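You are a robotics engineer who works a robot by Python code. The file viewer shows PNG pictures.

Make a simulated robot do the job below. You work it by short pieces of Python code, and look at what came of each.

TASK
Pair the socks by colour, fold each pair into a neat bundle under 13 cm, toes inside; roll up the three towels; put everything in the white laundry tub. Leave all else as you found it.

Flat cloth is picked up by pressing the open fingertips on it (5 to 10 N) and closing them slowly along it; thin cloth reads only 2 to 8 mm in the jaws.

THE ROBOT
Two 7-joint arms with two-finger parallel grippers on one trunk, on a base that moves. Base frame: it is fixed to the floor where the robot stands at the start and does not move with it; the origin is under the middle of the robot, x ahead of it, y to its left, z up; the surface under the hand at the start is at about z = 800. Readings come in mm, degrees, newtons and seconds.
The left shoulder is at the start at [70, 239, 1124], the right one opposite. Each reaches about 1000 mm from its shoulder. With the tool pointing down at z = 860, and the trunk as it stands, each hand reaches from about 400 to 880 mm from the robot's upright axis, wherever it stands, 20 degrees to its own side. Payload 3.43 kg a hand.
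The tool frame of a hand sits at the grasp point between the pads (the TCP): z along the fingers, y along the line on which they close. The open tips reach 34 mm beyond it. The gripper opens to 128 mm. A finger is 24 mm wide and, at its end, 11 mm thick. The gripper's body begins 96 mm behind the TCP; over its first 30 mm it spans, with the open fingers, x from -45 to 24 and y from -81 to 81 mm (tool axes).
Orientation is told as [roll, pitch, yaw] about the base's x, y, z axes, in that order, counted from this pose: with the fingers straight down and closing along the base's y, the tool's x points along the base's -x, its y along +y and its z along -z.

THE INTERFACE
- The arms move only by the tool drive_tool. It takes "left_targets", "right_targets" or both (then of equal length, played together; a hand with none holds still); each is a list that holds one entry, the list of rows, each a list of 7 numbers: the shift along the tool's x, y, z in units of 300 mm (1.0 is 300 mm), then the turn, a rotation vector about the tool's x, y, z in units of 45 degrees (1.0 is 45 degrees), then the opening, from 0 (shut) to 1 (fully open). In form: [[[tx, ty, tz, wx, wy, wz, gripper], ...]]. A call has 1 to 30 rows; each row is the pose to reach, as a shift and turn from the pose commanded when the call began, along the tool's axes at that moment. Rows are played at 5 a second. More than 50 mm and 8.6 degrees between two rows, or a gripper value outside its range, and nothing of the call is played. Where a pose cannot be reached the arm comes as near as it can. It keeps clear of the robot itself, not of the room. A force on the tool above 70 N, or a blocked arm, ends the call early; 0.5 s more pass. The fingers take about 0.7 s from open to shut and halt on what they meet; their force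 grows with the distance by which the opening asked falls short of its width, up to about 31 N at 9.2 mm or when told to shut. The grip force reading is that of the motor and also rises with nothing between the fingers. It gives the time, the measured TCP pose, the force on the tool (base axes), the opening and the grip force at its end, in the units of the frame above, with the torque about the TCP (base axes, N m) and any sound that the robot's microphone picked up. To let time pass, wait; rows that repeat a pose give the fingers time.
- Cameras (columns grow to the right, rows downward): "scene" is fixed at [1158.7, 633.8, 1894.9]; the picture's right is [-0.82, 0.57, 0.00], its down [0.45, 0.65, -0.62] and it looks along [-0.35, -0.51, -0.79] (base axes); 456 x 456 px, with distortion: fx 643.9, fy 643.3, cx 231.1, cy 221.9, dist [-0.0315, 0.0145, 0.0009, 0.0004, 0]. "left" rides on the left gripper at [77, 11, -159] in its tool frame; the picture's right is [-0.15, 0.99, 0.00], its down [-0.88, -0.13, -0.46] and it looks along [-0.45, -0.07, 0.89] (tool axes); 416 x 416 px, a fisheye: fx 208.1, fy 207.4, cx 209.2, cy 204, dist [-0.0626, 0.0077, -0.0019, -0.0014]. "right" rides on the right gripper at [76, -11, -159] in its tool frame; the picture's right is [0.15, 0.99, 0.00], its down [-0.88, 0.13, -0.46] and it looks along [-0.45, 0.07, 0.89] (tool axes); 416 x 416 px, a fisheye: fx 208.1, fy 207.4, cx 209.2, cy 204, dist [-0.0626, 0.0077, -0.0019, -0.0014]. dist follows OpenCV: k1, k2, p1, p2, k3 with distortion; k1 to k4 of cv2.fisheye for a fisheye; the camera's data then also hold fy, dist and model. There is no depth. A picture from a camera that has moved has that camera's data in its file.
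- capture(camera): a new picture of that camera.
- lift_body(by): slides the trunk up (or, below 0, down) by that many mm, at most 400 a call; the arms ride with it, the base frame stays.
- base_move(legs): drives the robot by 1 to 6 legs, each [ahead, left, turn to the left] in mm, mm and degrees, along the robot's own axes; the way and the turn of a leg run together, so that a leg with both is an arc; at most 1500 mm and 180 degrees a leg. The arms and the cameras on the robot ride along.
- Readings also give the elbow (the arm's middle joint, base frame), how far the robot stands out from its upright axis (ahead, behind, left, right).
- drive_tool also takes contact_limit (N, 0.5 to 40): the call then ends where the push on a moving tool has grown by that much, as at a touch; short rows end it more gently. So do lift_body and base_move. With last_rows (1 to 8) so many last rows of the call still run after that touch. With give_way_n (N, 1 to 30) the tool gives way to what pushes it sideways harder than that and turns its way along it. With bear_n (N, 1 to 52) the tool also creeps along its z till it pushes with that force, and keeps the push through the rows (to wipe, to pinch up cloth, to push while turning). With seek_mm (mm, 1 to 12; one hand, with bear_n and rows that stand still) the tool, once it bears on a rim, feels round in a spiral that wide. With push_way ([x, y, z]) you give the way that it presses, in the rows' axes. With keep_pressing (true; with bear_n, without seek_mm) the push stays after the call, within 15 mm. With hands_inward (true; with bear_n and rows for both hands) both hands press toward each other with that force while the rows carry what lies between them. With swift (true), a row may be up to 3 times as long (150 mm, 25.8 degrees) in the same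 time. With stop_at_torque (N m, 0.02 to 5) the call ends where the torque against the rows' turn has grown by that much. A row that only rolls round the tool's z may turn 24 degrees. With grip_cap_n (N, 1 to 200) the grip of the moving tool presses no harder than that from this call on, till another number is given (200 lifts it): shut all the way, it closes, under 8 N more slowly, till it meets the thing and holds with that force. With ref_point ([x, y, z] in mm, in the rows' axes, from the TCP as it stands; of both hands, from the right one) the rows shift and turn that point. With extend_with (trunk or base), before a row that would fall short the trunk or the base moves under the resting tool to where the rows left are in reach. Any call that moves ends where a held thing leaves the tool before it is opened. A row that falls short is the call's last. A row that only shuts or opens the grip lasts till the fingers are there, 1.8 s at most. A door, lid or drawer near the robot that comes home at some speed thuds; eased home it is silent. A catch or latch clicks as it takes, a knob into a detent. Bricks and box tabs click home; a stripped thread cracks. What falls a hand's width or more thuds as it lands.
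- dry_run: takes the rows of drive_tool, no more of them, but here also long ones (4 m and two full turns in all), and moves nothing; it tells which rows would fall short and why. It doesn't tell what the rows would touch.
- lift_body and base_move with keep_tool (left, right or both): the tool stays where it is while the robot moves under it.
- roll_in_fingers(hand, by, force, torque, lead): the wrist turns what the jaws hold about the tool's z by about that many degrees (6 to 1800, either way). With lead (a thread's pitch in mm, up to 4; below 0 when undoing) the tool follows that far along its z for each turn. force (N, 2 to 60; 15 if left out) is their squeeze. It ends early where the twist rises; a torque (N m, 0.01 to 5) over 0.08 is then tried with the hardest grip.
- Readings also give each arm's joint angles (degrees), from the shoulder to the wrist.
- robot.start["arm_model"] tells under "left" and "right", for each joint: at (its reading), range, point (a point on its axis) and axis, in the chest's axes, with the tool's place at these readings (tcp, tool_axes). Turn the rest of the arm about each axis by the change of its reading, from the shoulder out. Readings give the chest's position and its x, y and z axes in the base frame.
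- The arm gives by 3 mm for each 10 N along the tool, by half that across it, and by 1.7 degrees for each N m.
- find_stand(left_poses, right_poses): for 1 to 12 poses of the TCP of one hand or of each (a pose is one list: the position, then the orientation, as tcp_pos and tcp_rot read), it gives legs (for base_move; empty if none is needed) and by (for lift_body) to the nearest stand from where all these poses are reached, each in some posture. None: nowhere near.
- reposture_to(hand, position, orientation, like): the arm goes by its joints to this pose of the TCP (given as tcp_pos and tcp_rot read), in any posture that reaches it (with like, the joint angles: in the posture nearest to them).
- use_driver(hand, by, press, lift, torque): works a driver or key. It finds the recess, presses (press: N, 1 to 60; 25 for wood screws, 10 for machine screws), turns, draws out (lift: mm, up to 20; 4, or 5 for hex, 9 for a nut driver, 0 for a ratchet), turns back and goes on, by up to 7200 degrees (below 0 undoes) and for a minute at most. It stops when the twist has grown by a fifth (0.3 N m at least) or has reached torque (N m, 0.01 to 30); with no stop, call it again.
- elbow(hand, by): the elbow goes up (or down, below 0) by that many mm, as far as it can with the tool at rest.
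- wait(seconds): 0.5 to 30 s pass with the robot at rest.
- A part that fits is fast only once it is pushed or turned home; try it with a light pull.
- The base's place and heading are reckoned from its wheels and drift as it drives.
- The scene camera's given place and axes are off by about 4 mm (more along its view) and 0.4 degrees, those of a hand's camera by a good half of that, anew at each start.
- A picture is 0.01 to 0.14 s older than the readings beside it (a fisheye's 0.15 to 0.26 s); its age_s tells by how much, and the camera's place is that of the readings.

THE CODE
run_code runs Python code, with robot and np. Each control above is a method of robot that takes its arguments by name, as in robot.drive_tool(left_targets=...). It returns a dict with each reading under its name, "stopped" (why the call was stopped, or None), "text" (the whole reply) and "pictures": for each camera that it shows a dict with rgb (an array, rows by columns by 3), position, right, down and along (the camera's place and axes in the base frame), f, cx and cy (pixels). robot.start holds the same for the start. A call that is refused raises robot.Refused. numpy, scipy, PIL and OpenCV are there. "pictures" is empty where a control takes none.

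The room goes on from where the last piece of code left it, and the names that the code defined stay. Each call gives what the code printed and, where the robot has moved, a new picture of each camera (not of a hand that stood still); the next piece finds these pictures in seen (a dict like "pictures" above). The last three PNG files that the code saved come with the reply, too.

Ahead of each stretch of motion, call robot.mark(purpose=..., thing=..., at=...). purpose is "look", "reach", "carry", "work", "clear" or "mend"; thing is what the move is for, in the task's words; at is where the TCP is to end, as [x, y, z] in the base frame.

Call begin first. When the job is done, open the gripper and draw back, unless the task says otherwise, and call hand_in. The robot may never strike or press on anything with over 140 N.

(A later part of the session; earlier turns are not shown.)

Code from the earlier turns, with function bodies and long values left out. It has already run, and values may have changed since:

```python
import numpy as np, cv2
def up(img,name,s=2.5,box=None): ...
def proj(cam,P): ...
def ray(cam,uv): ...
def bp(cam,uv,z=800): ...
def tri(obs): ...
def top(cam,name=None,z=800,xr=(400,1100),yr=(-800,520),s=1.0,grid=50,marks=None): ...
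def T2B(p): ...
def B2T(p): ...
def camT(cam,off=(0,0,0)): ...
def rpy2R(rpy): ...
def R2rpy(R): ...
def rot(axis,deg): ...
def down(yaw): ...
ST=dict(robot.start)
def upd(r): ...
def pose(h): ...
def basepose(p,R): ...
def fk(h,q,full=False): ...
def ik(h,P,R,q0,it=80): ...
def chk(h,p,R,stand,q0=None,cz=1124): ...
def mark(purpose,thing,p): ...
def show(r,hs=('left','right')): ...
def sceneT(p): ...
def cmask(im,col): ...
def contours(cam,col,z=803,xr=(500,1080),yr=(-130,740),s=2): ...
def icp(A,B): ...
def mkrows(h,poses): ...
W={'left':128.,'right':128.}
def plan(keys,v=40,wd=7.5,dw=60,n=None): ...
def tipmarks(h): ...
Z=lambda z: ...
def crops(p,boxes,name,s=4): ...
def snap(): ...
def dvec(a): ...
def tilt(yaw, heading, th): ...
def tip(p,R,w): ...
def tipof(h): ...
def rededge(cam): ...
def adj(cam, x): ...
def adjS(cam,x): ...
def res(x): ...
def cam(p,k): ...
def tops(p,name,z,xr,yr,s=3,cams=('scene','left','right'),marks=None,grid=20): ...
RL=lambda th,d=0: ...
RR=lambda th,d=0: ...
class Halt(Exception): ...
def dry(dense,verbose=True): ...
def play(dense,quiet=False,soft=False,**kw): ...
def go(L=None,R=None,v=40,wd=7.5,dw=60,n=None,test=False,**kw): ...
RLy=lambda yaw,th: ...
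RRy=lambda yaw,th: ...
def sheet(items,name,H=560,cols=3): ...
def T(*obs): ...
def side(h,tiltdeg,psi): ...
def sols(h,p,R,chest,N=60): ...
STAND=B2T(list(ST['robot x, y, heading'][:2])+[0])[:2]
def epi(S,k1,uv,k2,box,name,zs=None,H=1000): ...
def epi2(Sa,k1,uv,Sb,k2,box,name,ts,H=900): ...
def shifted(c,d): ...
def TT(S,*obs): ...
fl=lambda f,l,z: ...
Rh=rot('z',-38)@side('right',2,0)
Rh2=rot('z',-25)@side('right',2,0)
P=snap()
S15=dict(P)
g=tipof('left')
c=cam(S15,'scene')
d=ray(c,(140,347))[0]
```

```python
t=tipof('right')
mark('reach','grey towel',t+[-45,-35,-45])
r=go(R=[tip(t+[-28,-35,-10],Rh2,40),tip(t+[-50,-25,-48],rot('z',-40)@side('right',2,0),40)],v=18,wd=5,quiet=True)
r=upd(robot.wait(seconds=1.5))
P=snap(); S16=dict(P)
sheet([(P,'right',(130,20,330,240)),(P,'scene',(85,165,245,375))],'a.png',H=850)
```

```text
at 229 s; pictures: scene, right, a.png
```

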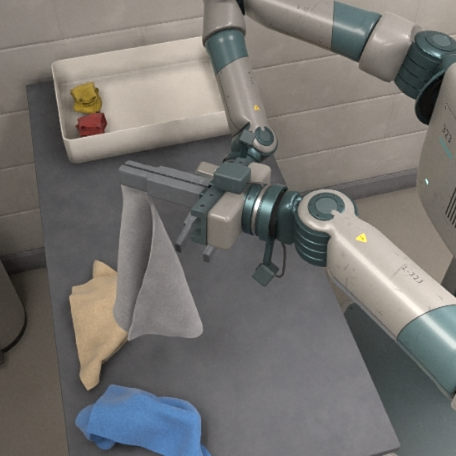

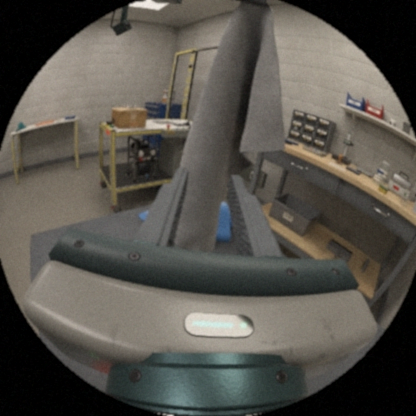

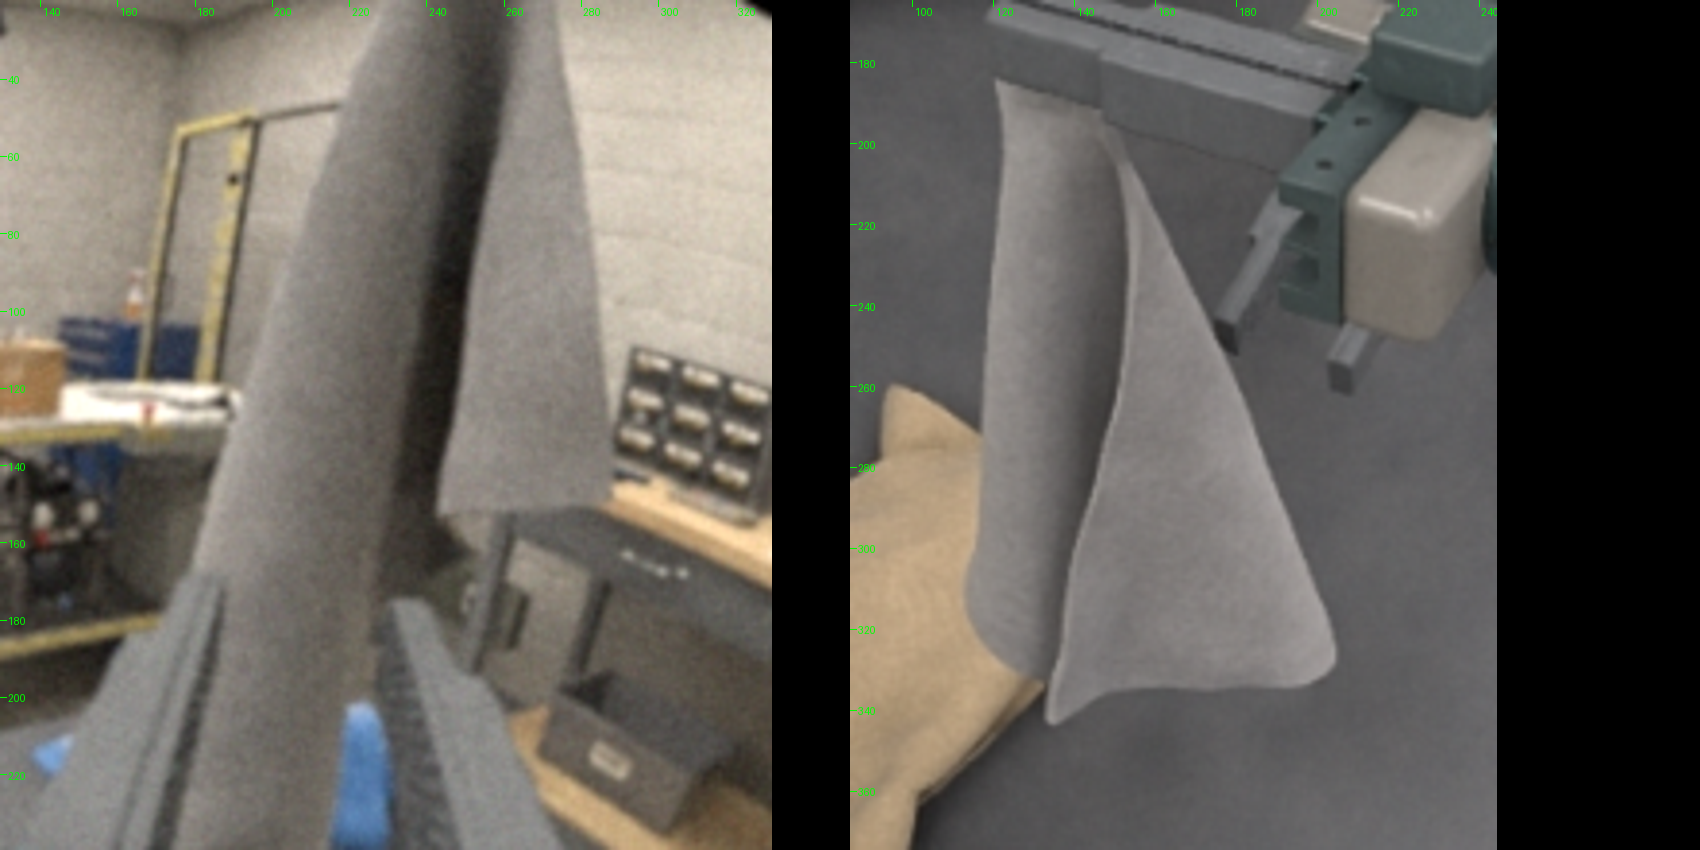

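```python
print(T((S15,'right',(204.5,199)),(S16,'right',(243,153))))
print(T((S16,'right',(288,149)),(S16,'scene',(114,315))),T((S16,'right',(288,149)),(S16,'scene',(118,325))))
epi2(S16,'right',(243,153),S16,'scene',(95,230,225,360),'b.png',range(220,380,20))
c=cam(S16,'right'); d=ray(c,(243,153))[0]
for t in range(240,360,20): p=c['position']+d*t; print(t,np.round(p),round(np.linalg.norm(p-g)))
print(T((S16,'right',(253,163)),(S16,'scene',(135,343))))
```

```text
(array([ 827.,  368., 1059.]), array([7.1, 7.1]))
(array([ 943.,  408., 1034.]), array([38.7, 38.7])) (array([ 944.,  417., 1030.]), array([46.7, 46.7]))
240 [ 840.  373. 1050.] 244
260 [ 855.  385. 1046.] 246
280 [ 871.  397. 1041.] 249
300 [ 886.  410. 1037.] 254
320 [ 901.  422. 1032.] 261
340 [ 916.  434. 1028.] 269
(array([924., 454., 996.]), array([33.6, 33.6]))
at 229 s; pictures: b.png
```

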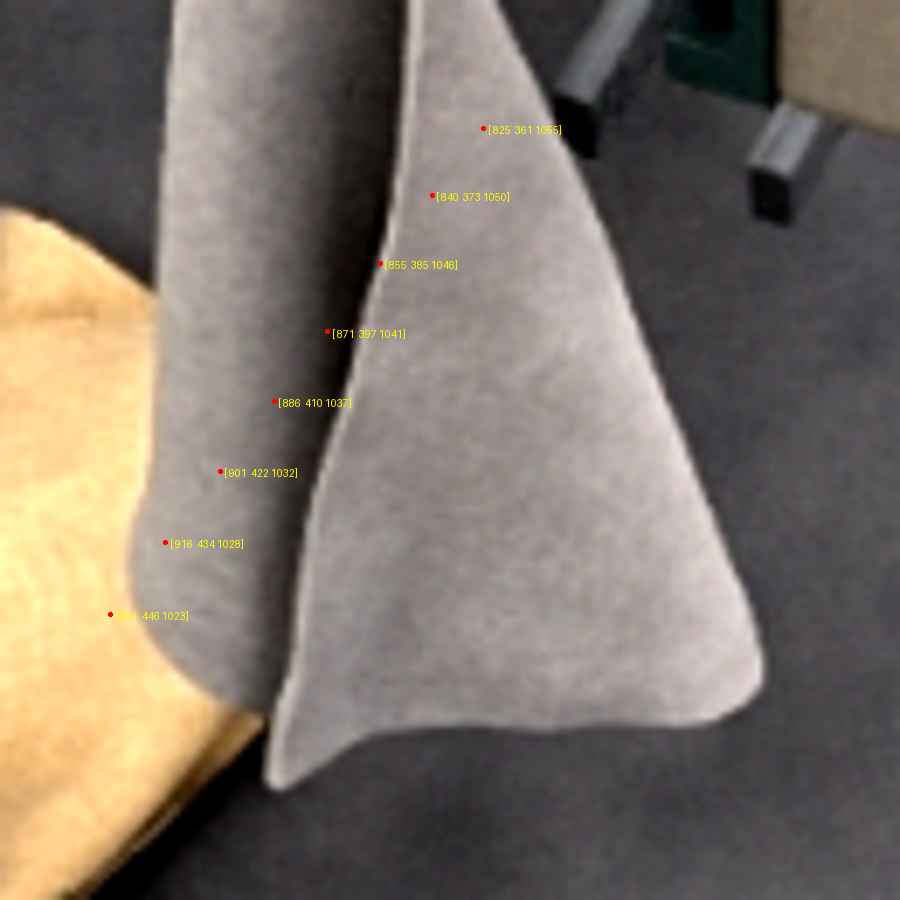

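```python
Rh3=rot('z',-72)@side('right',2,0)
k=tip((775,358,1048),Rh3,40)
mark('reach','grey towel',k[0])
r=go(R=[k],v=18,wd=5)
P=snap(); S17=dict(P)
sheet([(P,'right',(110,20,310,240)),(P,'scene',(85,165,245,375))],'a.png',H=850)
```

```text
7 rows; right hand would fall short: row 5, 6, 7 (row 5: joint 4 at its end (1 is at the shoulder); short by 3.0 mm and 2.0 degrees; the last pose is in reach with the trunk moved by 50.0 mm; with extend_with the robot looks for a place from which the rows are in reach)
Traceback (most recent call last):
  File "code85", line 5, in <module>
    r=go(R=[k],v=18,wd=5)
  File "code44", line 30, in go
    if not dry(d,False): raise Halt('dry run')
                         ^^^^^^^^^^^^^^^^^^^^^
Halt: dry run
at 229 s; pictures: scene
```

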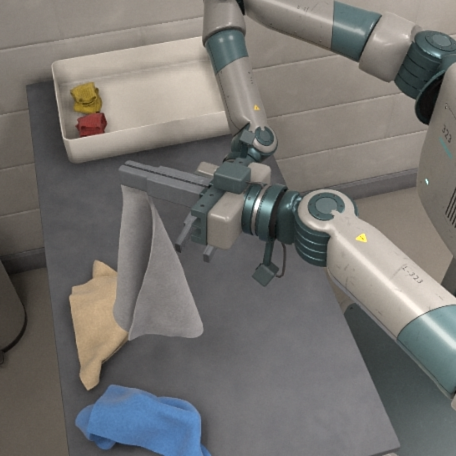

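```python
Rh3=rot('z',-66)@side('right',2,0)
k=tip((797,358,1046),Rh3,40)
mark('reach','grey towel',k[0])
r=go(R=[k],v=18,wd=5)
P=snap(); S17=dict(P)
sheet([(P,'right',(110,20,310,240)),(P,'scene',(85,165,245,375))],'a.png',H=850)
```

```text
t 231.5 stopped None
  right [ 766.5  343.9 1047.4] [   1.8   88.  -154.5] w 40.2 g 0.0 F [-1.1  0.7 -0.2] q [ 102.   28. -119.  143.  -10.  -90.  -68.]
at 232 s; pictures: scene, right, a.png
```

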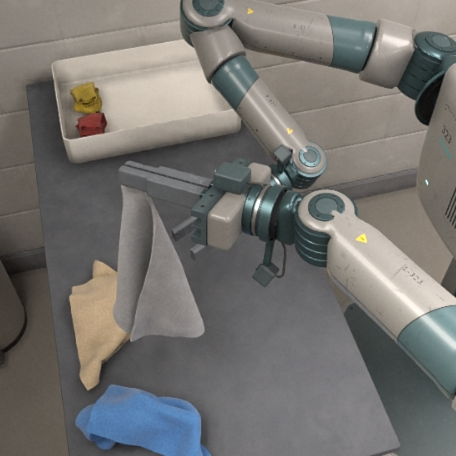

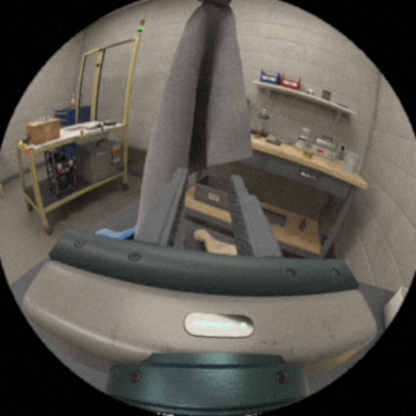

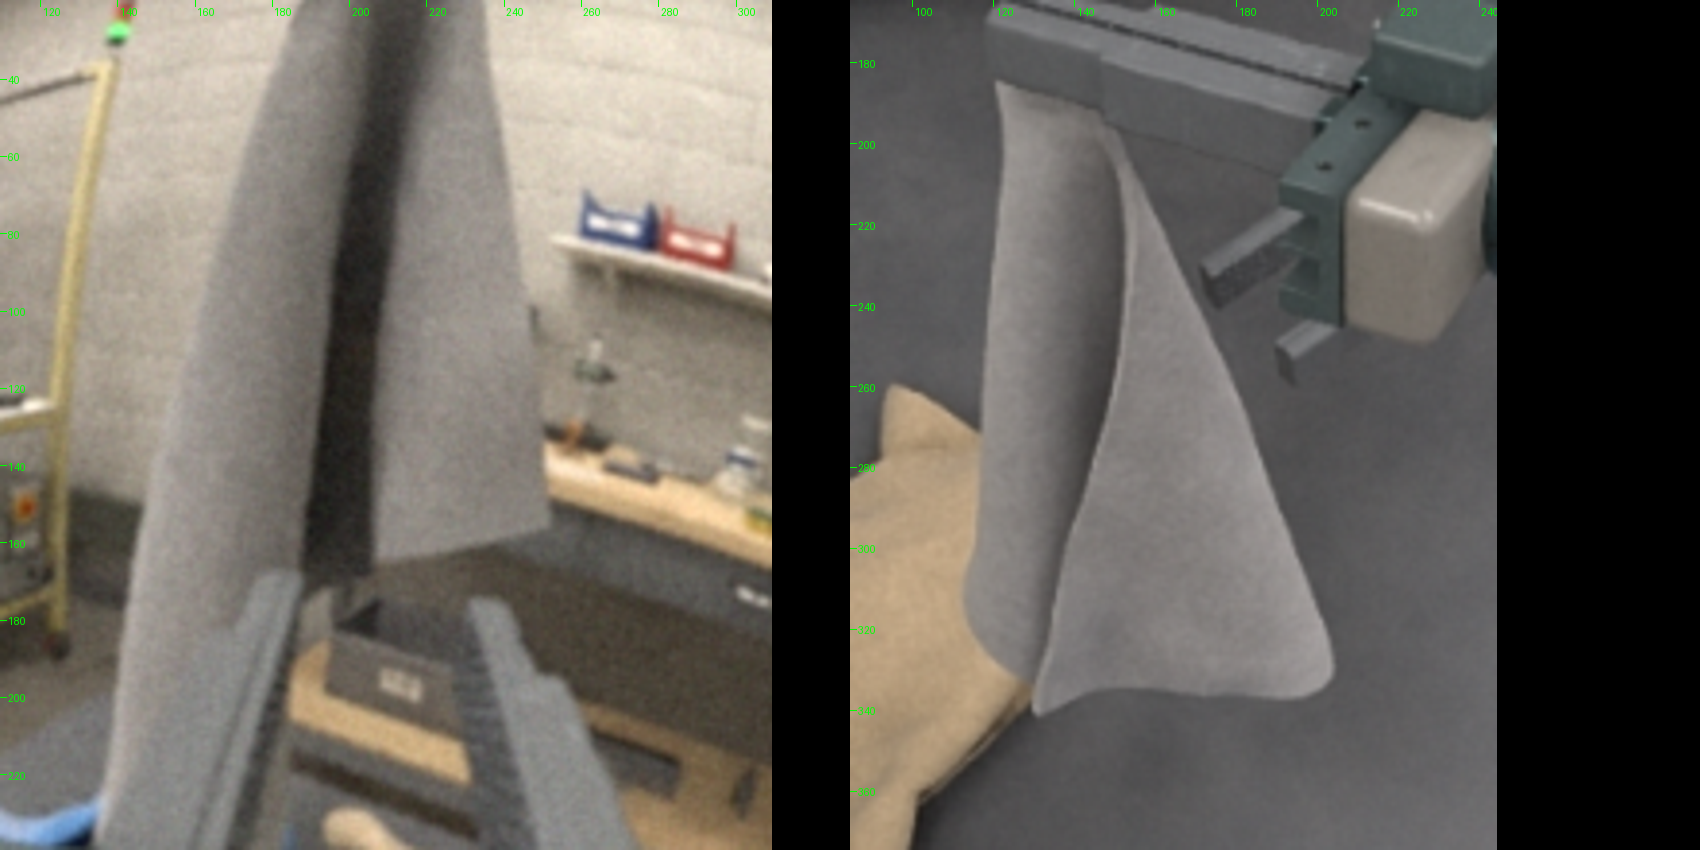

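```python
for n,a,b in [('left end',(243,153),(206,166)),('right end',(288,149),(252,156))]:
    p,e=T((S16,'right',a),(S17,'right',b)); print(n,p,e,round(np.linalg.norm(p-g)),proj(cam(S17,'scene'),p))
print(tipof('right'))
```

```text
left end [ 856.  386. 1044.] [1.4 1.4] 247 [149.29803758 268.65448892]
right end [ 874.  335. 1067.] [0.5 0.5] 233 [130.68039494 237.88485544]
[ 797.59500539  357.57955325 1046.21400262]
at 232 s; pictures: none, as the robot has not moved
```

```python
Ec=np.array([874,335,1067.]); ad=dvec(103); Rh4=rot('z',13)@side('right',0,0)
k=tip(Ec-35*ad+Z(9),Rh4,40)
mark('reach','grey towel',k[0])
r=go(R=[tip((815,312,1062),rot('z',-38)@side('right',1,0),40),tip((862,288,1074),rot('z',-3)@side('right',0,0),40),k],v=18,wd=7)
P=snap(); S18=dict(P)
sheet([(P,'right',(130,60,310,240)),(P,'scene',(65,165,225,355))],'a.png',H=850)
print(proj(cam(P,'right'),Ec))
```

```text
t 236.2 stopped None
  right [ 889.3  268.4 1075.3] [-119.3   89.8  163.8] w 40.2 g 0.0 F [-1.2  0.6 -2. ] q [ 67.  28. -46.  63. -37.  83. -72.]
[206.99844939 180.00779116]
at 236 s; pictures: scene, right, a.png
```

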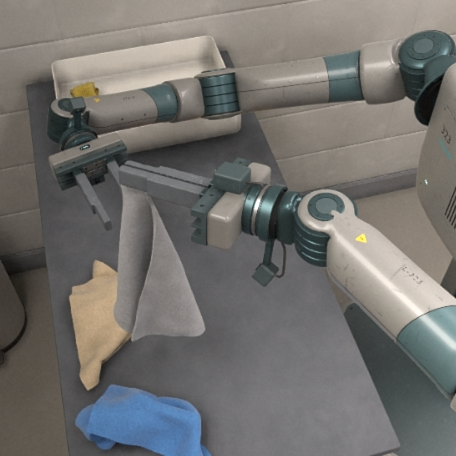

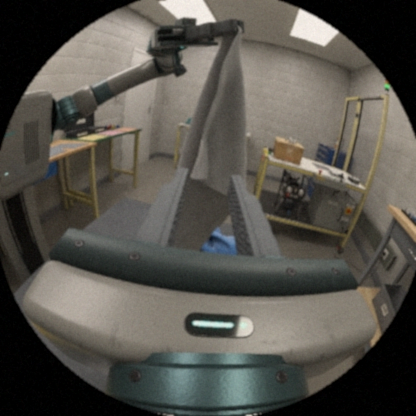

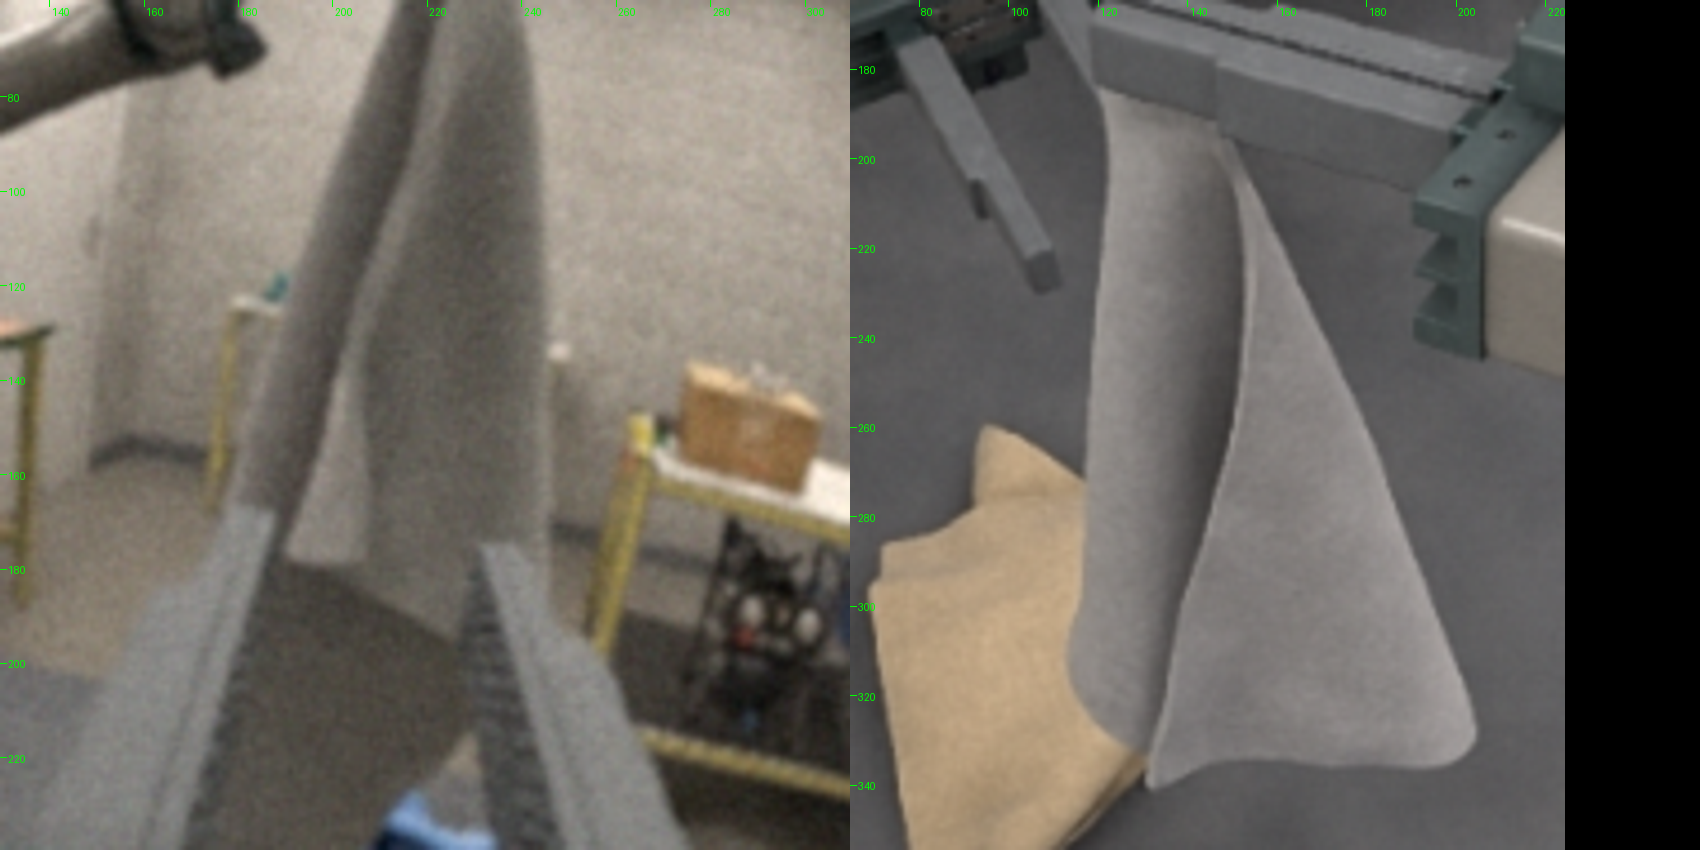

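```python
k=tip(Ec+27*ad+Z(8)+[-3,0,0],Rh4,38)
r=go(R=[k],v=18,quiet=True)
r=go(R=[(None,None,18),(None,None,0),(None,None,0)],n=[2,1,2])
P=snap()
sheet([(P,'right',(130,60,310,240)),(P,'scene',(65,165,225,355))],'a.png',H=700)
print(tipof('left'),tipof('right'))
```

```text
t 239.6 stopped None
  right [ 872.5  328.  1075. ] [ 32.2  89.6 -44.7] w 3.2 g 20.3 F [-1.9  1.4 -2.1] q [ 66.  26. -47.  70. -39.  75. -70.]
[ 870.08567805  401.24737531 1290.1568524 ] [ 864.77319066  361.14281262 1074.79914518]
at 240 s; pictures: scene, right, a.png
```

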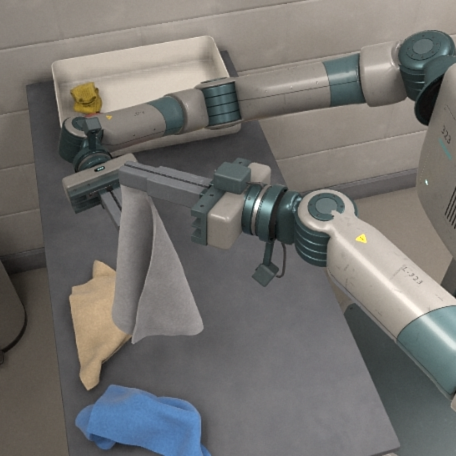

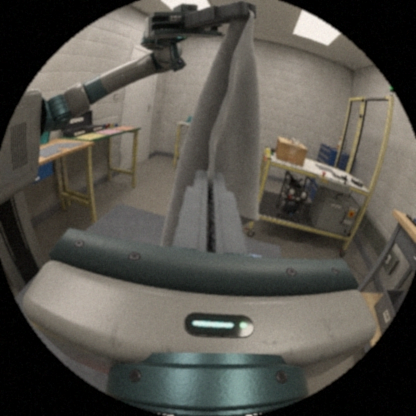

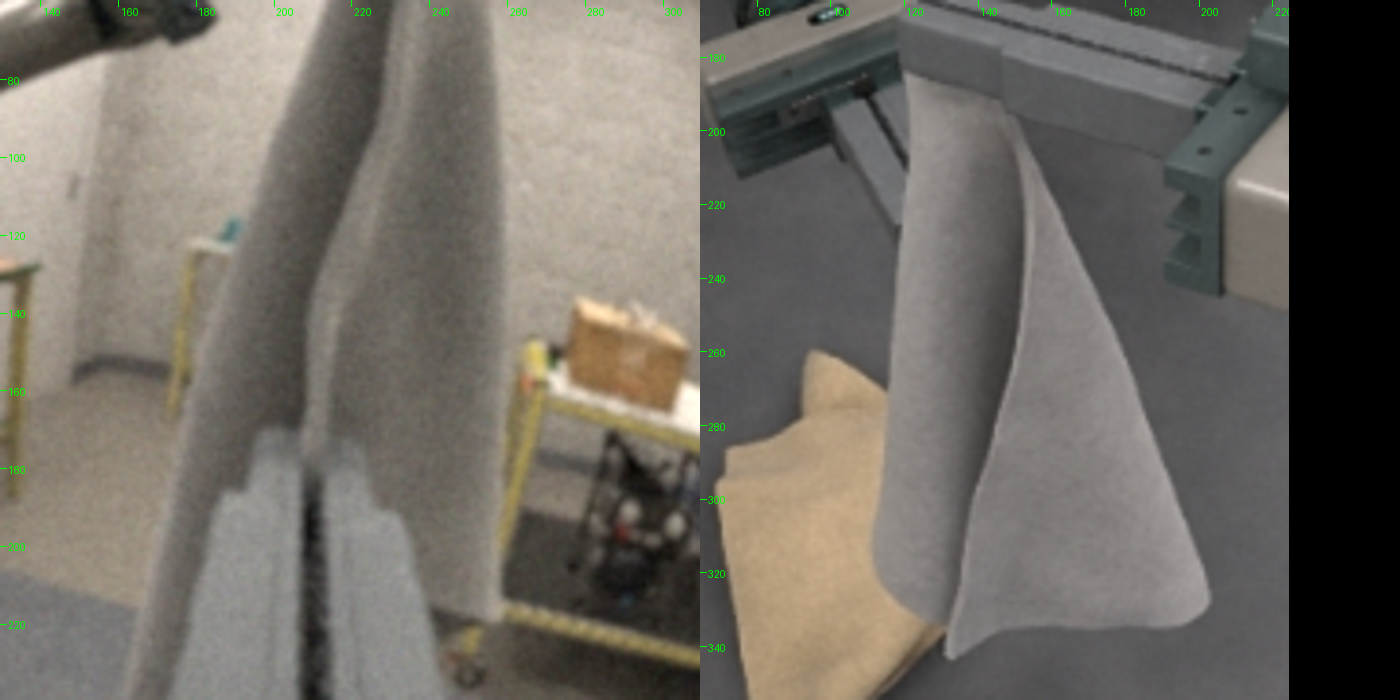

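```python
Lk=[tip((835,450,1245),rot('z',30)@side('left',5,160),0),tip((790,482,1195),rot('z',10)@side('left',7,155),0),tip((765,492,1160),side('left',10,150),0)]
Rk=[tip((828,320,1090),rot('z',7)@side('right',25,0),0),tip((788,290,1115),rot('z',2)@side('right',52,0),0),tip((765,278,1140),side('right',72,0),0)]
for a,b in zip(Lk,Rk): print(np.linalg.norm(a[0]+34*a[1][:,2]-b[0]-34*b[1][:,2]))
mark('work','grey towel',Lk[-1][0])
r=go(Lk,Rk,v=25,wd=6)
P=snap(); S19=dict(P)
up(P['scene']['rgb'],'a.png',2.5)
```

```text
202.42035470772194
208.00961516237658
214.93254755853056
t 243.0 stopped None
  left [ 764.3  522.6 1164.9] [  71.5  -58.7 -164.3] w 2.8 g 31.0 F [-1.4 -6.8 -0.1] q [ 123.   56. -124.  104.   12.   49.   56.]
  right [ 764.4  270.8 1172.6] [  0.2  18.9 -90.2] w 3.2 g 20.2 F [ 0.3 11.3 -1.1] q [107.  32. -72.  94. -66.  98. -20.]
at 245 s; pictures: scene, right, left, a.png
```

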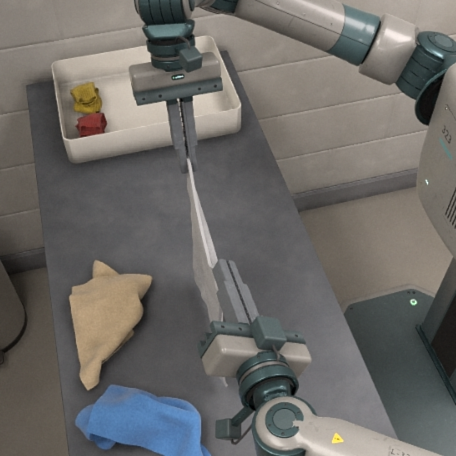

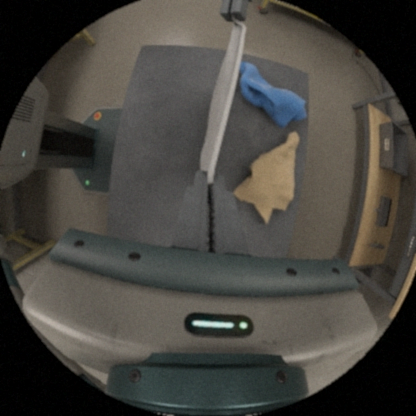

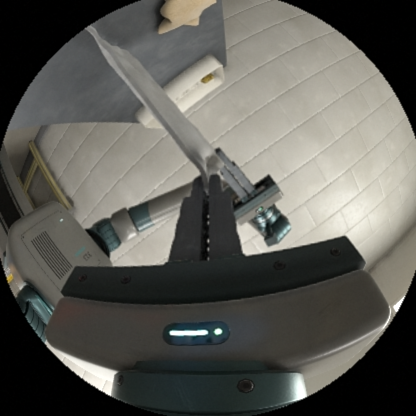

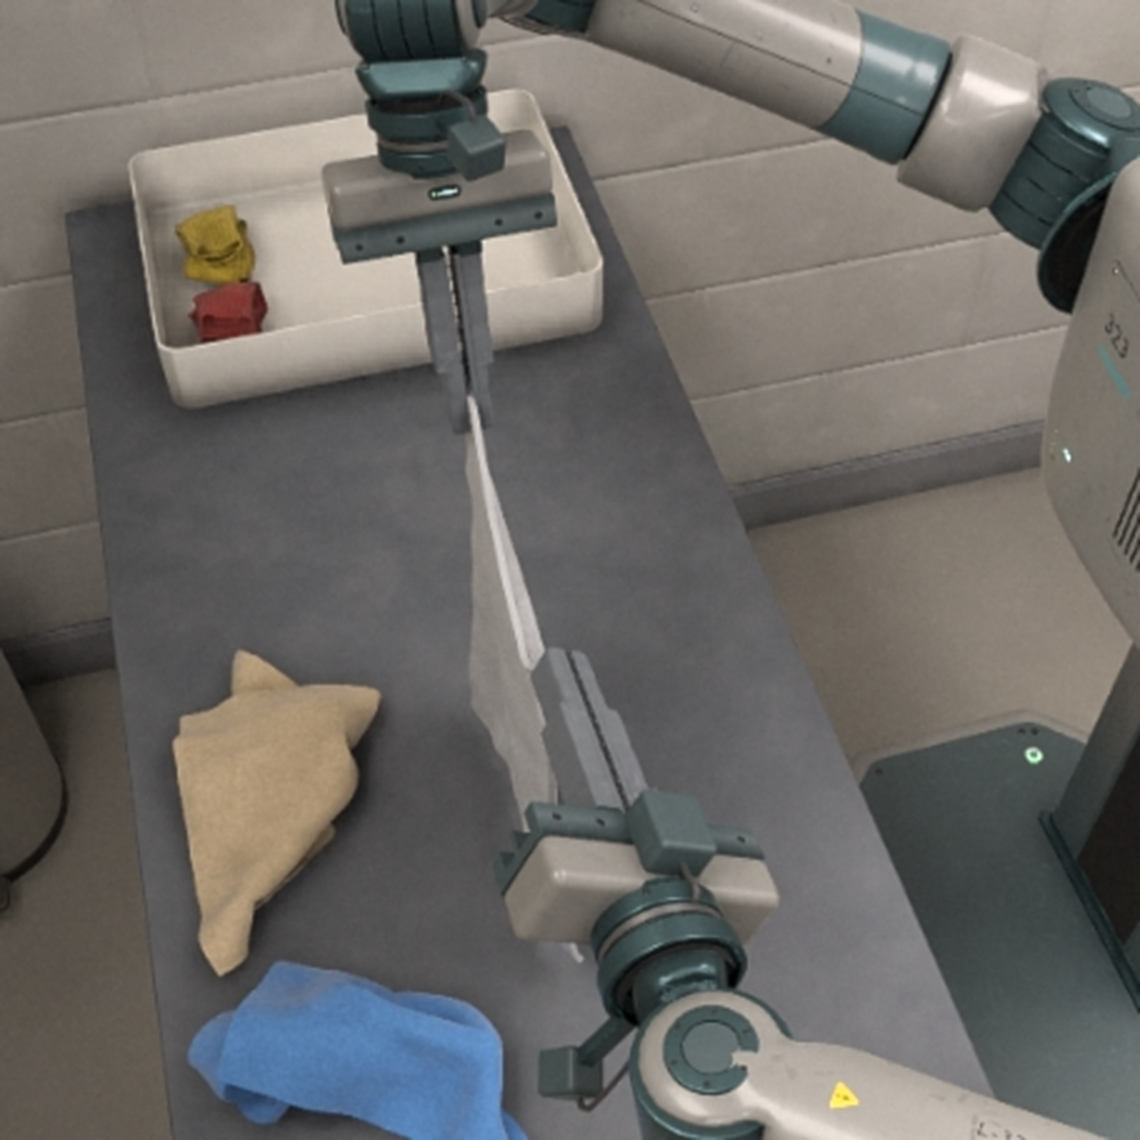

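```python
import inspect
S20=snap()
print(S20.keys())
print(pose('left'),pose('right'),W)
```

```text
dict_keys(['scene', 'left', 'right'])
(array([ 764.2929409 ,  522.64266999, 1164.9       ]), array([[ 0.50013676,  0.86593529, -0.00439181],
       [ 0.1405821 , -0.08619808, -0.98630957],
       [-0.85445883,  0.49267226, -0.16484583]])) (array([ 764.36101163,  270.76429583, 1172.6       ]), array([[ 0.00330245,  0.99998387,  0.00462131],
       [ 0.94607959, -0.00462131,  0.32390129],
       [ 0.32391742,  0.00330245, -0.94607959]])) {'left': 0.0, 'right': 0.0}
at 248 s; pictures: none, as the robot has not moved
```

```python
sheet([(S20,'scene',(0,0,456,456)),(S20,'left',(0,0,416,416)),(S20,'right',(0,0,416,416))],'a.png',H=660)
print(robot.start['arm_model']['left'])
print(STAND)
```

```text
{'at': [104.87, 37.59, -92.81, 83.63, 100.85, -97.28, 46.54], 'range': [[-66.0, 170.0], [-23.0, 147.0], [-147.0, 147.0], [2.0, 144.0], [-164.0, 164.0], [-115.0, 115.0], [-172.0, 172.0]], 'point': [[64.5, 163.2, 0.7], [64.5, 239.4, 0.7], [162.8, 317.8, 27.3], [411.8, 474.8, 93.1], [507.9, 420.1, 113.8], [664.0, 255.5, 144.5], [664.6, 255.5, 89.5]], 'axis': [[0.0, -1.0, -0.0001], [-0.2613, -0.0001, 0.9652], [-0.7649, -0.6099, -0.2071], [0.2321, 0.0389, -0.9719], [-0.682, 0.719, -0.1341], [-0.7248, -0.6889, -0.0071], [-0.0103, 0.0006, 0.9999]], 'slides': [False, False, False, False, False, False, False], 'tcp': [666.5, 255.4, -91.5], 'tool_axes': [[-0.9999, -0.0014, -0.0103], [-0.0014, 1.0, -0.0006], [0.0103, -0.0006, -0.9999]]}
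[184.26603427 373.30105627]
at 248 s; pictures: a.png
```

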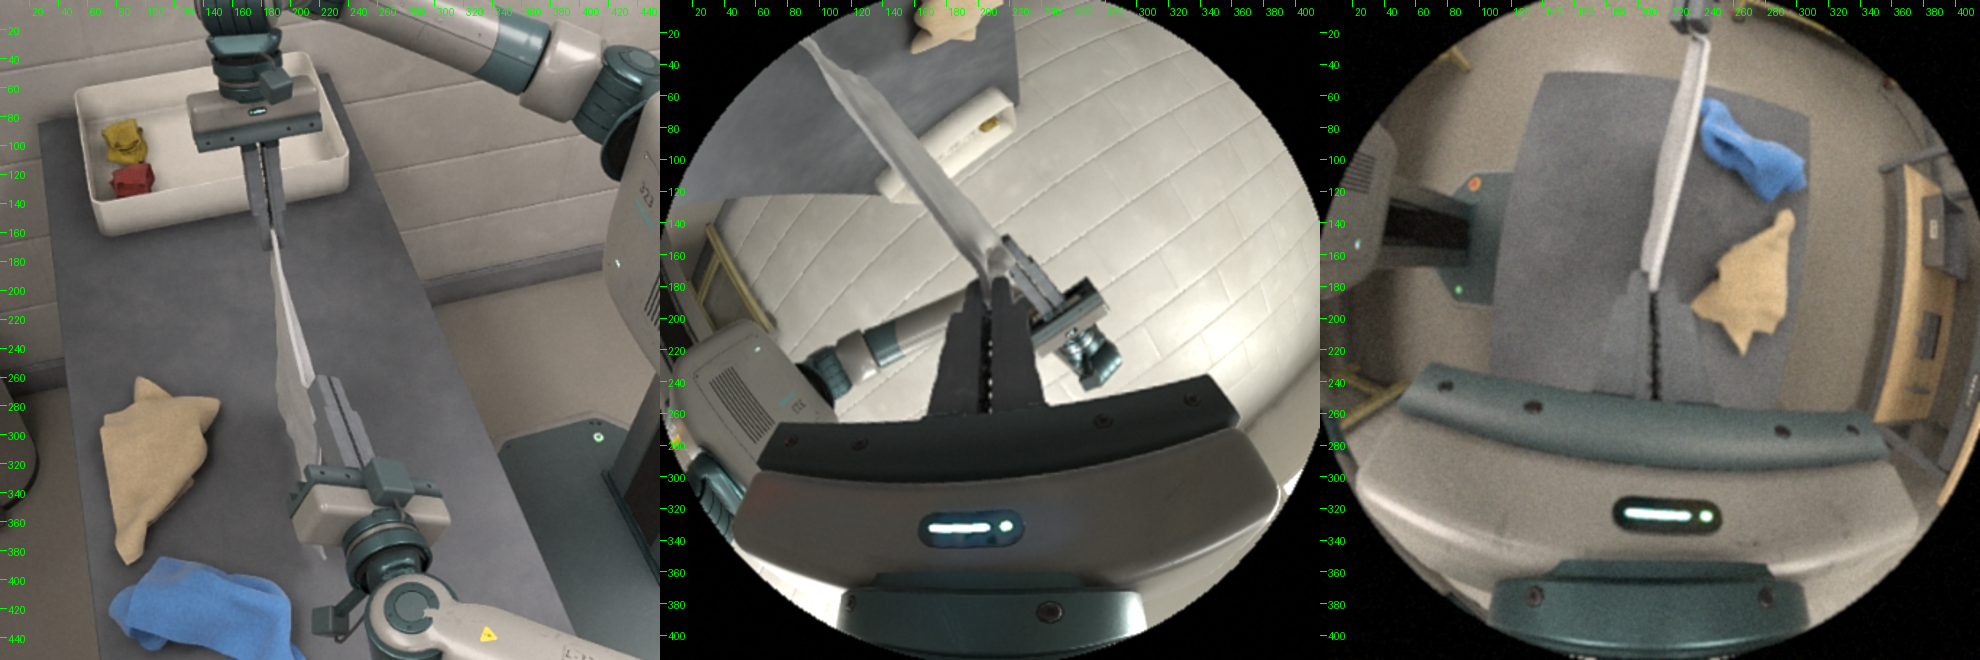

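```python
cs=cam(S20,'scene');cl=cam(S20,'left');cr=cam(S20,'right')
print(cs['position'],cl['position'],cr['position'])
for z in(820,850,880,910,940):
    print(z,np.round(bp(cs,(225,386),z)),np.round(bp(cl,(88,22),z)))
sheet([(S20,'scene',(160,140,280,400)),(S20,'left',(70,0,270,200)),(S20,'right',(150,0,330,200))],'a.png',H=660)
```

```text
[ 882.84353392  977.00240629 1896.66102354] [ 815.32173569  684.49071003 1130.72794379] [ 753.65245878  290.90045698 1342.4575278 ]
820 [769. 514. 820.] [780. 452. 820.]
850 [772. 527. 850.] [783. 474. 850.]
880 [775. 540. 880.] [787. 497. 880.]
910 [778. 553. 910.] [790. 519. 910.]
940 [781. 566. 940.] [794. 542. 940.]
at 248 s; pictures: a.png
```

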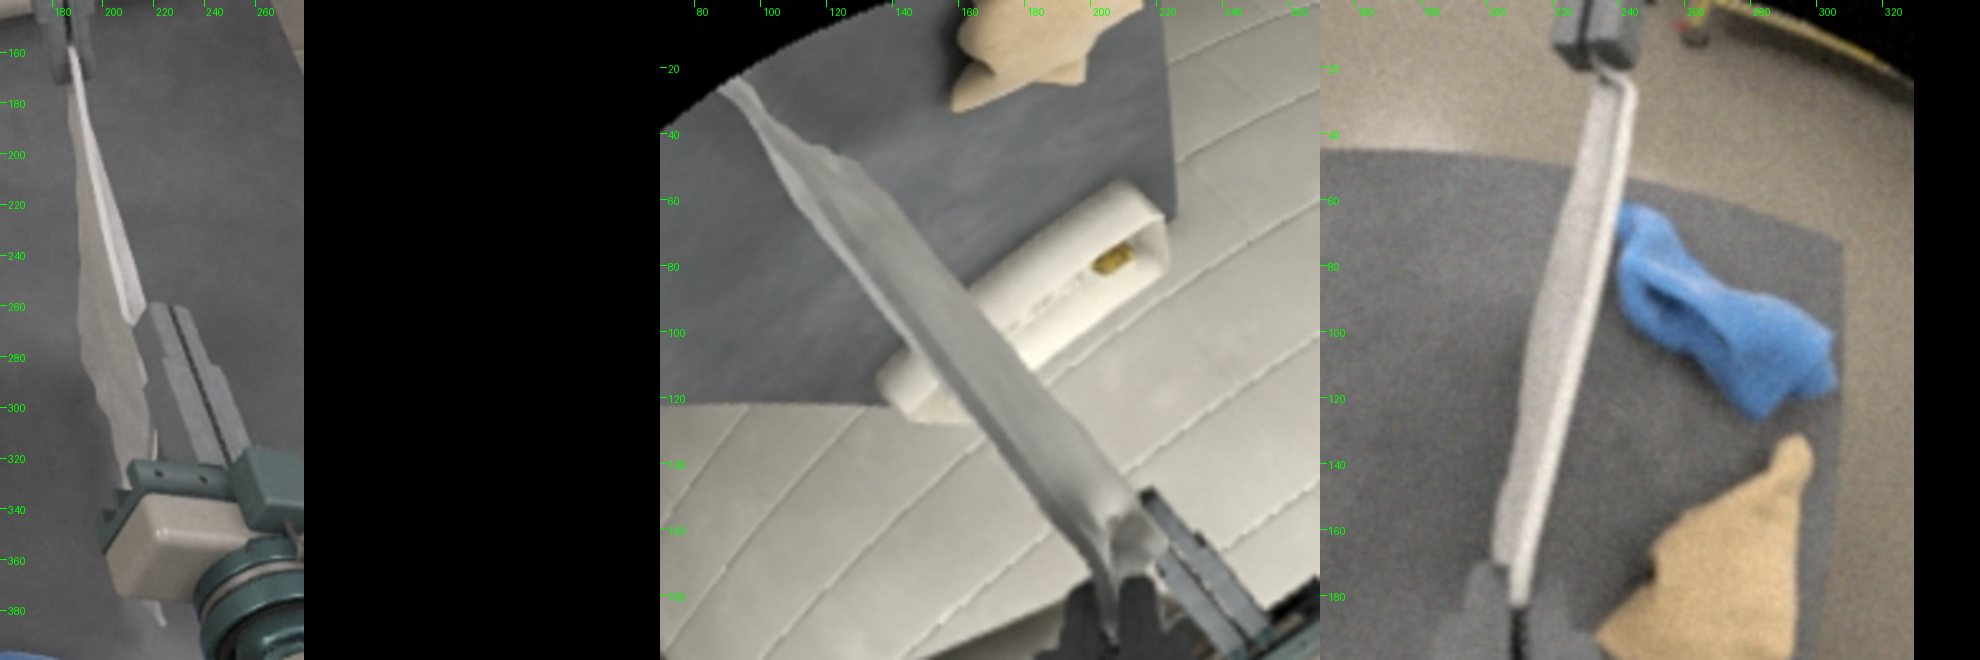

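```python
tops(S20,'a.png',805,(480,1070),(100,720),s=1.5,cams=('scene','right'),grid=50)
for h,V in(('left',465),('right',305)):
    q=[123,56,-124,104,12,49,-94] if h=='left' else [107,56,-124,104,12,49,-94]
    for U,z,t,ps in[(560,812,18,0),(640,915,0,0),(640,915,0,270),(680,825,28,270),(760,915,0,0)]:
        p,R,w=tip((U,V,z),side(h,t,ps),0)
        q0=np.array(q,float); q0[6]=min(170,-110+ps)
        chk(h,np.round(p),R,STAND,q0)
```

```text
left [560. 497. 823.] [  80.   65. -123.  129.   -2.   18. -127.] 0.0 0.0 elbow [ 452.  990. 1071.]
left [640. 499. 915.] [  82.   62. -118.  118.   20.   39. -138.] 0.0 0.0 elbow [ 475.  979. 1081.]
left [640. 499. 915.] [  76.   64. -108.  118.   13.   37.  139.] 0.1 0.0 elbow [ 463.  983. 1062.]
left [680. 495. 841.] [  99.   52. -134.  116.   -0.   22.  156.] 0.1 0.0 elbow [ 535.  936. 1150.]
left [760. 499. 915.] [  86.   51. -118.   97.   22.   50. -131.] 0.0 0.0 elbow [ 543.  928. 1088.]
right [560. 273. 823.] [  78.   62. -121.  130.    0.   14. -129.] 0.0 0.0 elbow [ 470. -232. 1062.]
right [640. 271. 915.] [  80.   60. -115.  119.   21.   35. -139.] 0.1 0.0 elbow [ 487. -223. 1072.]
right [640. 271. 915.] [  72.   61. -104.  119.   12.   34.  140.] 0.1 0.0 elbow [ 473. -228. 1047.]
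right [680. 275. 841.] [  98.   50. -132.  116.    1.   19.  156.] 0.1 0.0 elbow [ 550. -177. 1146.]
right [760. 271. 915.] [  84.   49. -116.   98.   23.   47. -131.] 0.0 0.0 elbow [ 552. -173. 1082.]
at 248 s; pictures: a.png
```

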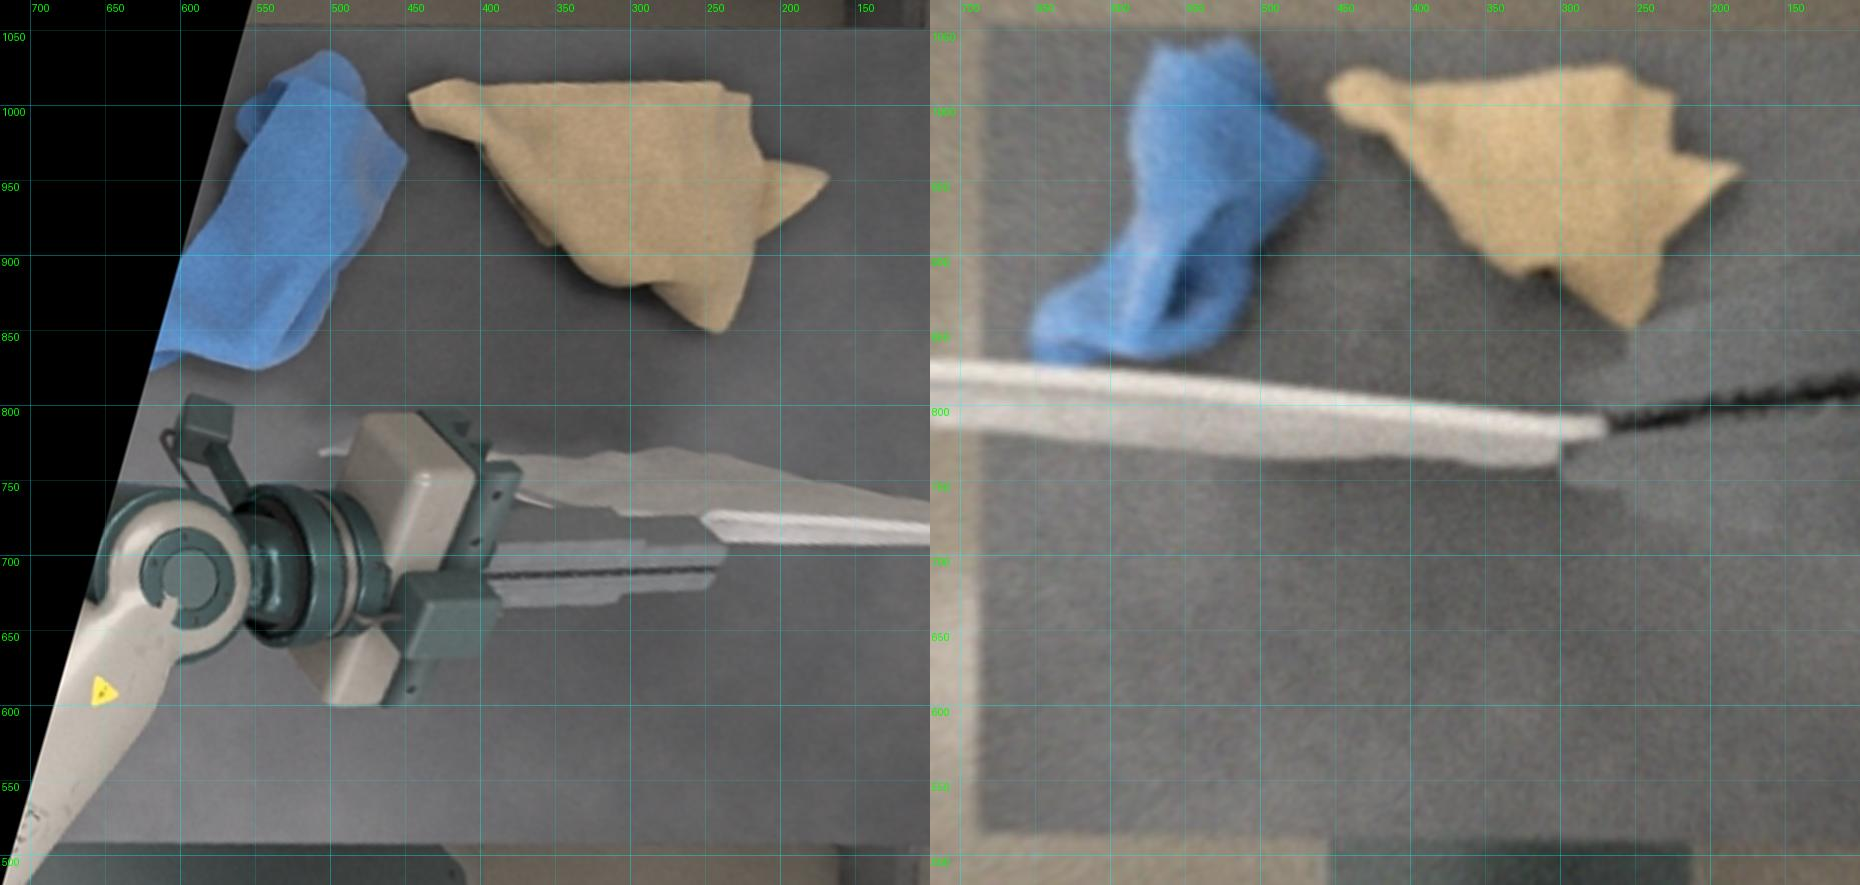

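```python
pl,Rl=pose('left');pr,Rr=pose('right')
Ls=[tip((850,480,1150),side('left',10,160),0),tip((845,480,1095),side('left',12,160),0),tip((690,479,950),side('left',22,130),0),tip((545,479,822),side('left',30,90),0)]
Rs=[tip((850,277,1140),side('right',72,0),0),tip((845,277,1087),side('right',70,0),0),tip((690,277,942),side('right',66,-8),0),tip((545,277,814),side('right',60,-20),0)]
mark('work','grey towel',Ls[-1][0])
r=go(L=Ls,R=Rs,v=[22,22,32,30])
S21=snap()
tops(S21,'a.png',803,(480,950),(180,600),s=1.5,grid=50,marks=tipmarks('left')+tipmarks('right'))
```

```text
20 rows; right hand would fall short: row 20 (row 20: joint 4 at its end (1 is at the shoulder); short by 24.0 mm and 2.0 degrees; the last pose is in reach with the trunk moved by 50.0 mm; with extend_with the robot looks for a place from which the rows are in reach)
Traceback (most recent call last):
  File "code95", line 5, in <module>
    r=go(L=Ls,R=Rs,v=[22,22,32,30])
  File "code44", line 30, in go
    if not dry(d,False): raise Halt('dry run')
                         ^^^^^^^^^^^^^^^^^^^^^
Halt: dry run
at 248 s; pictures: scene
```

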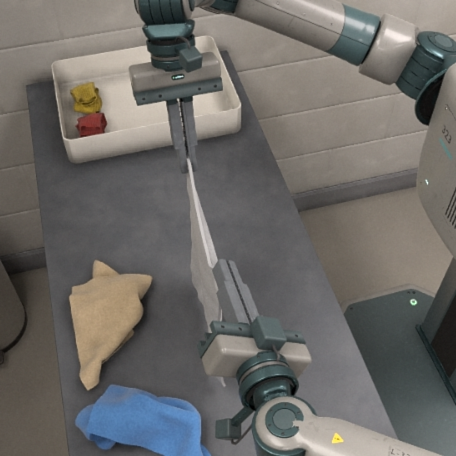

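```python
print({k:ST[k] for k in ST if 'chest' in k or 'trunk' in k})
for t,ps,U in[(40,-20,550),(33,-15,548),(30,-10,545)]:
    Rs=[tip((850,277,1140),side('right',68,0),0),tip((845,277,1087),side('right',62,0),0),tip((690,277,942),side('right',45,-5),0),tip((U,277,817),side('right',t,ps),0)]
    Ls[-1]=tip((U,479,822),side('left',30,90),0)
    print(t,ps,U); go(L=Ls,R=Rs,v=[22,22,32,30],test=True)
```

```text
{'trunk travel left (down, up)': [-604.0, 336.0], 'chest position': [304.3, 286.5, 1124.4], 'chest axes': [[0.9431, -0.3325, -0.0042], [0.3325, 0.9431, -0.0006], [0.0041, -0.0008, 1.0]]}
40 -20 550
20 rows; every row is in reach
33 -15 548
20 rows; every row is in reach
30 -10 545
20 rows; every row is in reach
at 248 s; pictures: scene
```

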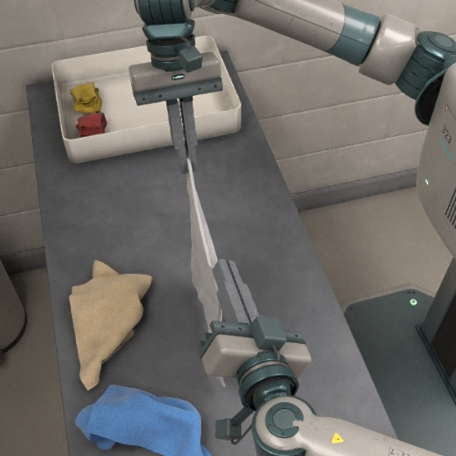

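```python
Ls[-1]=tip((548,479,822),side('left',30,90),0)
Rs=[tip((850,278,1140),side('right',68,0),0),tip((845,279,1087),side('right',62,0),0),tip((690,281,942),side('right',48,-5),0),tip((548,283,818),side('right',36,-18),0)]
mark('work','grey towel',Ls[-1][0])
r=go(L=Ls,R=Rs,v=[22,22,32,30])
S21=snap()
tops(S21,'a.png',803,(480,950),(180,600),s=1.5,grid=50,marks=tipmarks('left')+tipmarks('right'))
```

```text
t 252.7 stopped None
  left [549.  509.9 839.4] [6.000e+01 1.000e-01 1.799e+02] w 2.8 g 30.9 F [-1.8 -7.8  1.7] q [  99.   66. -137.  138.  -42.   11.    8.]
  right [547.6 250.3 838.5] [ 22.1  50.1 -61.7] w 3.2 g 20.1 F [ 0.1 11.2 -2.1] q [ 51.  67. -75. 141. -92.  38. -48.]
at 253 s; pictures: scene, right, left, a.png
```

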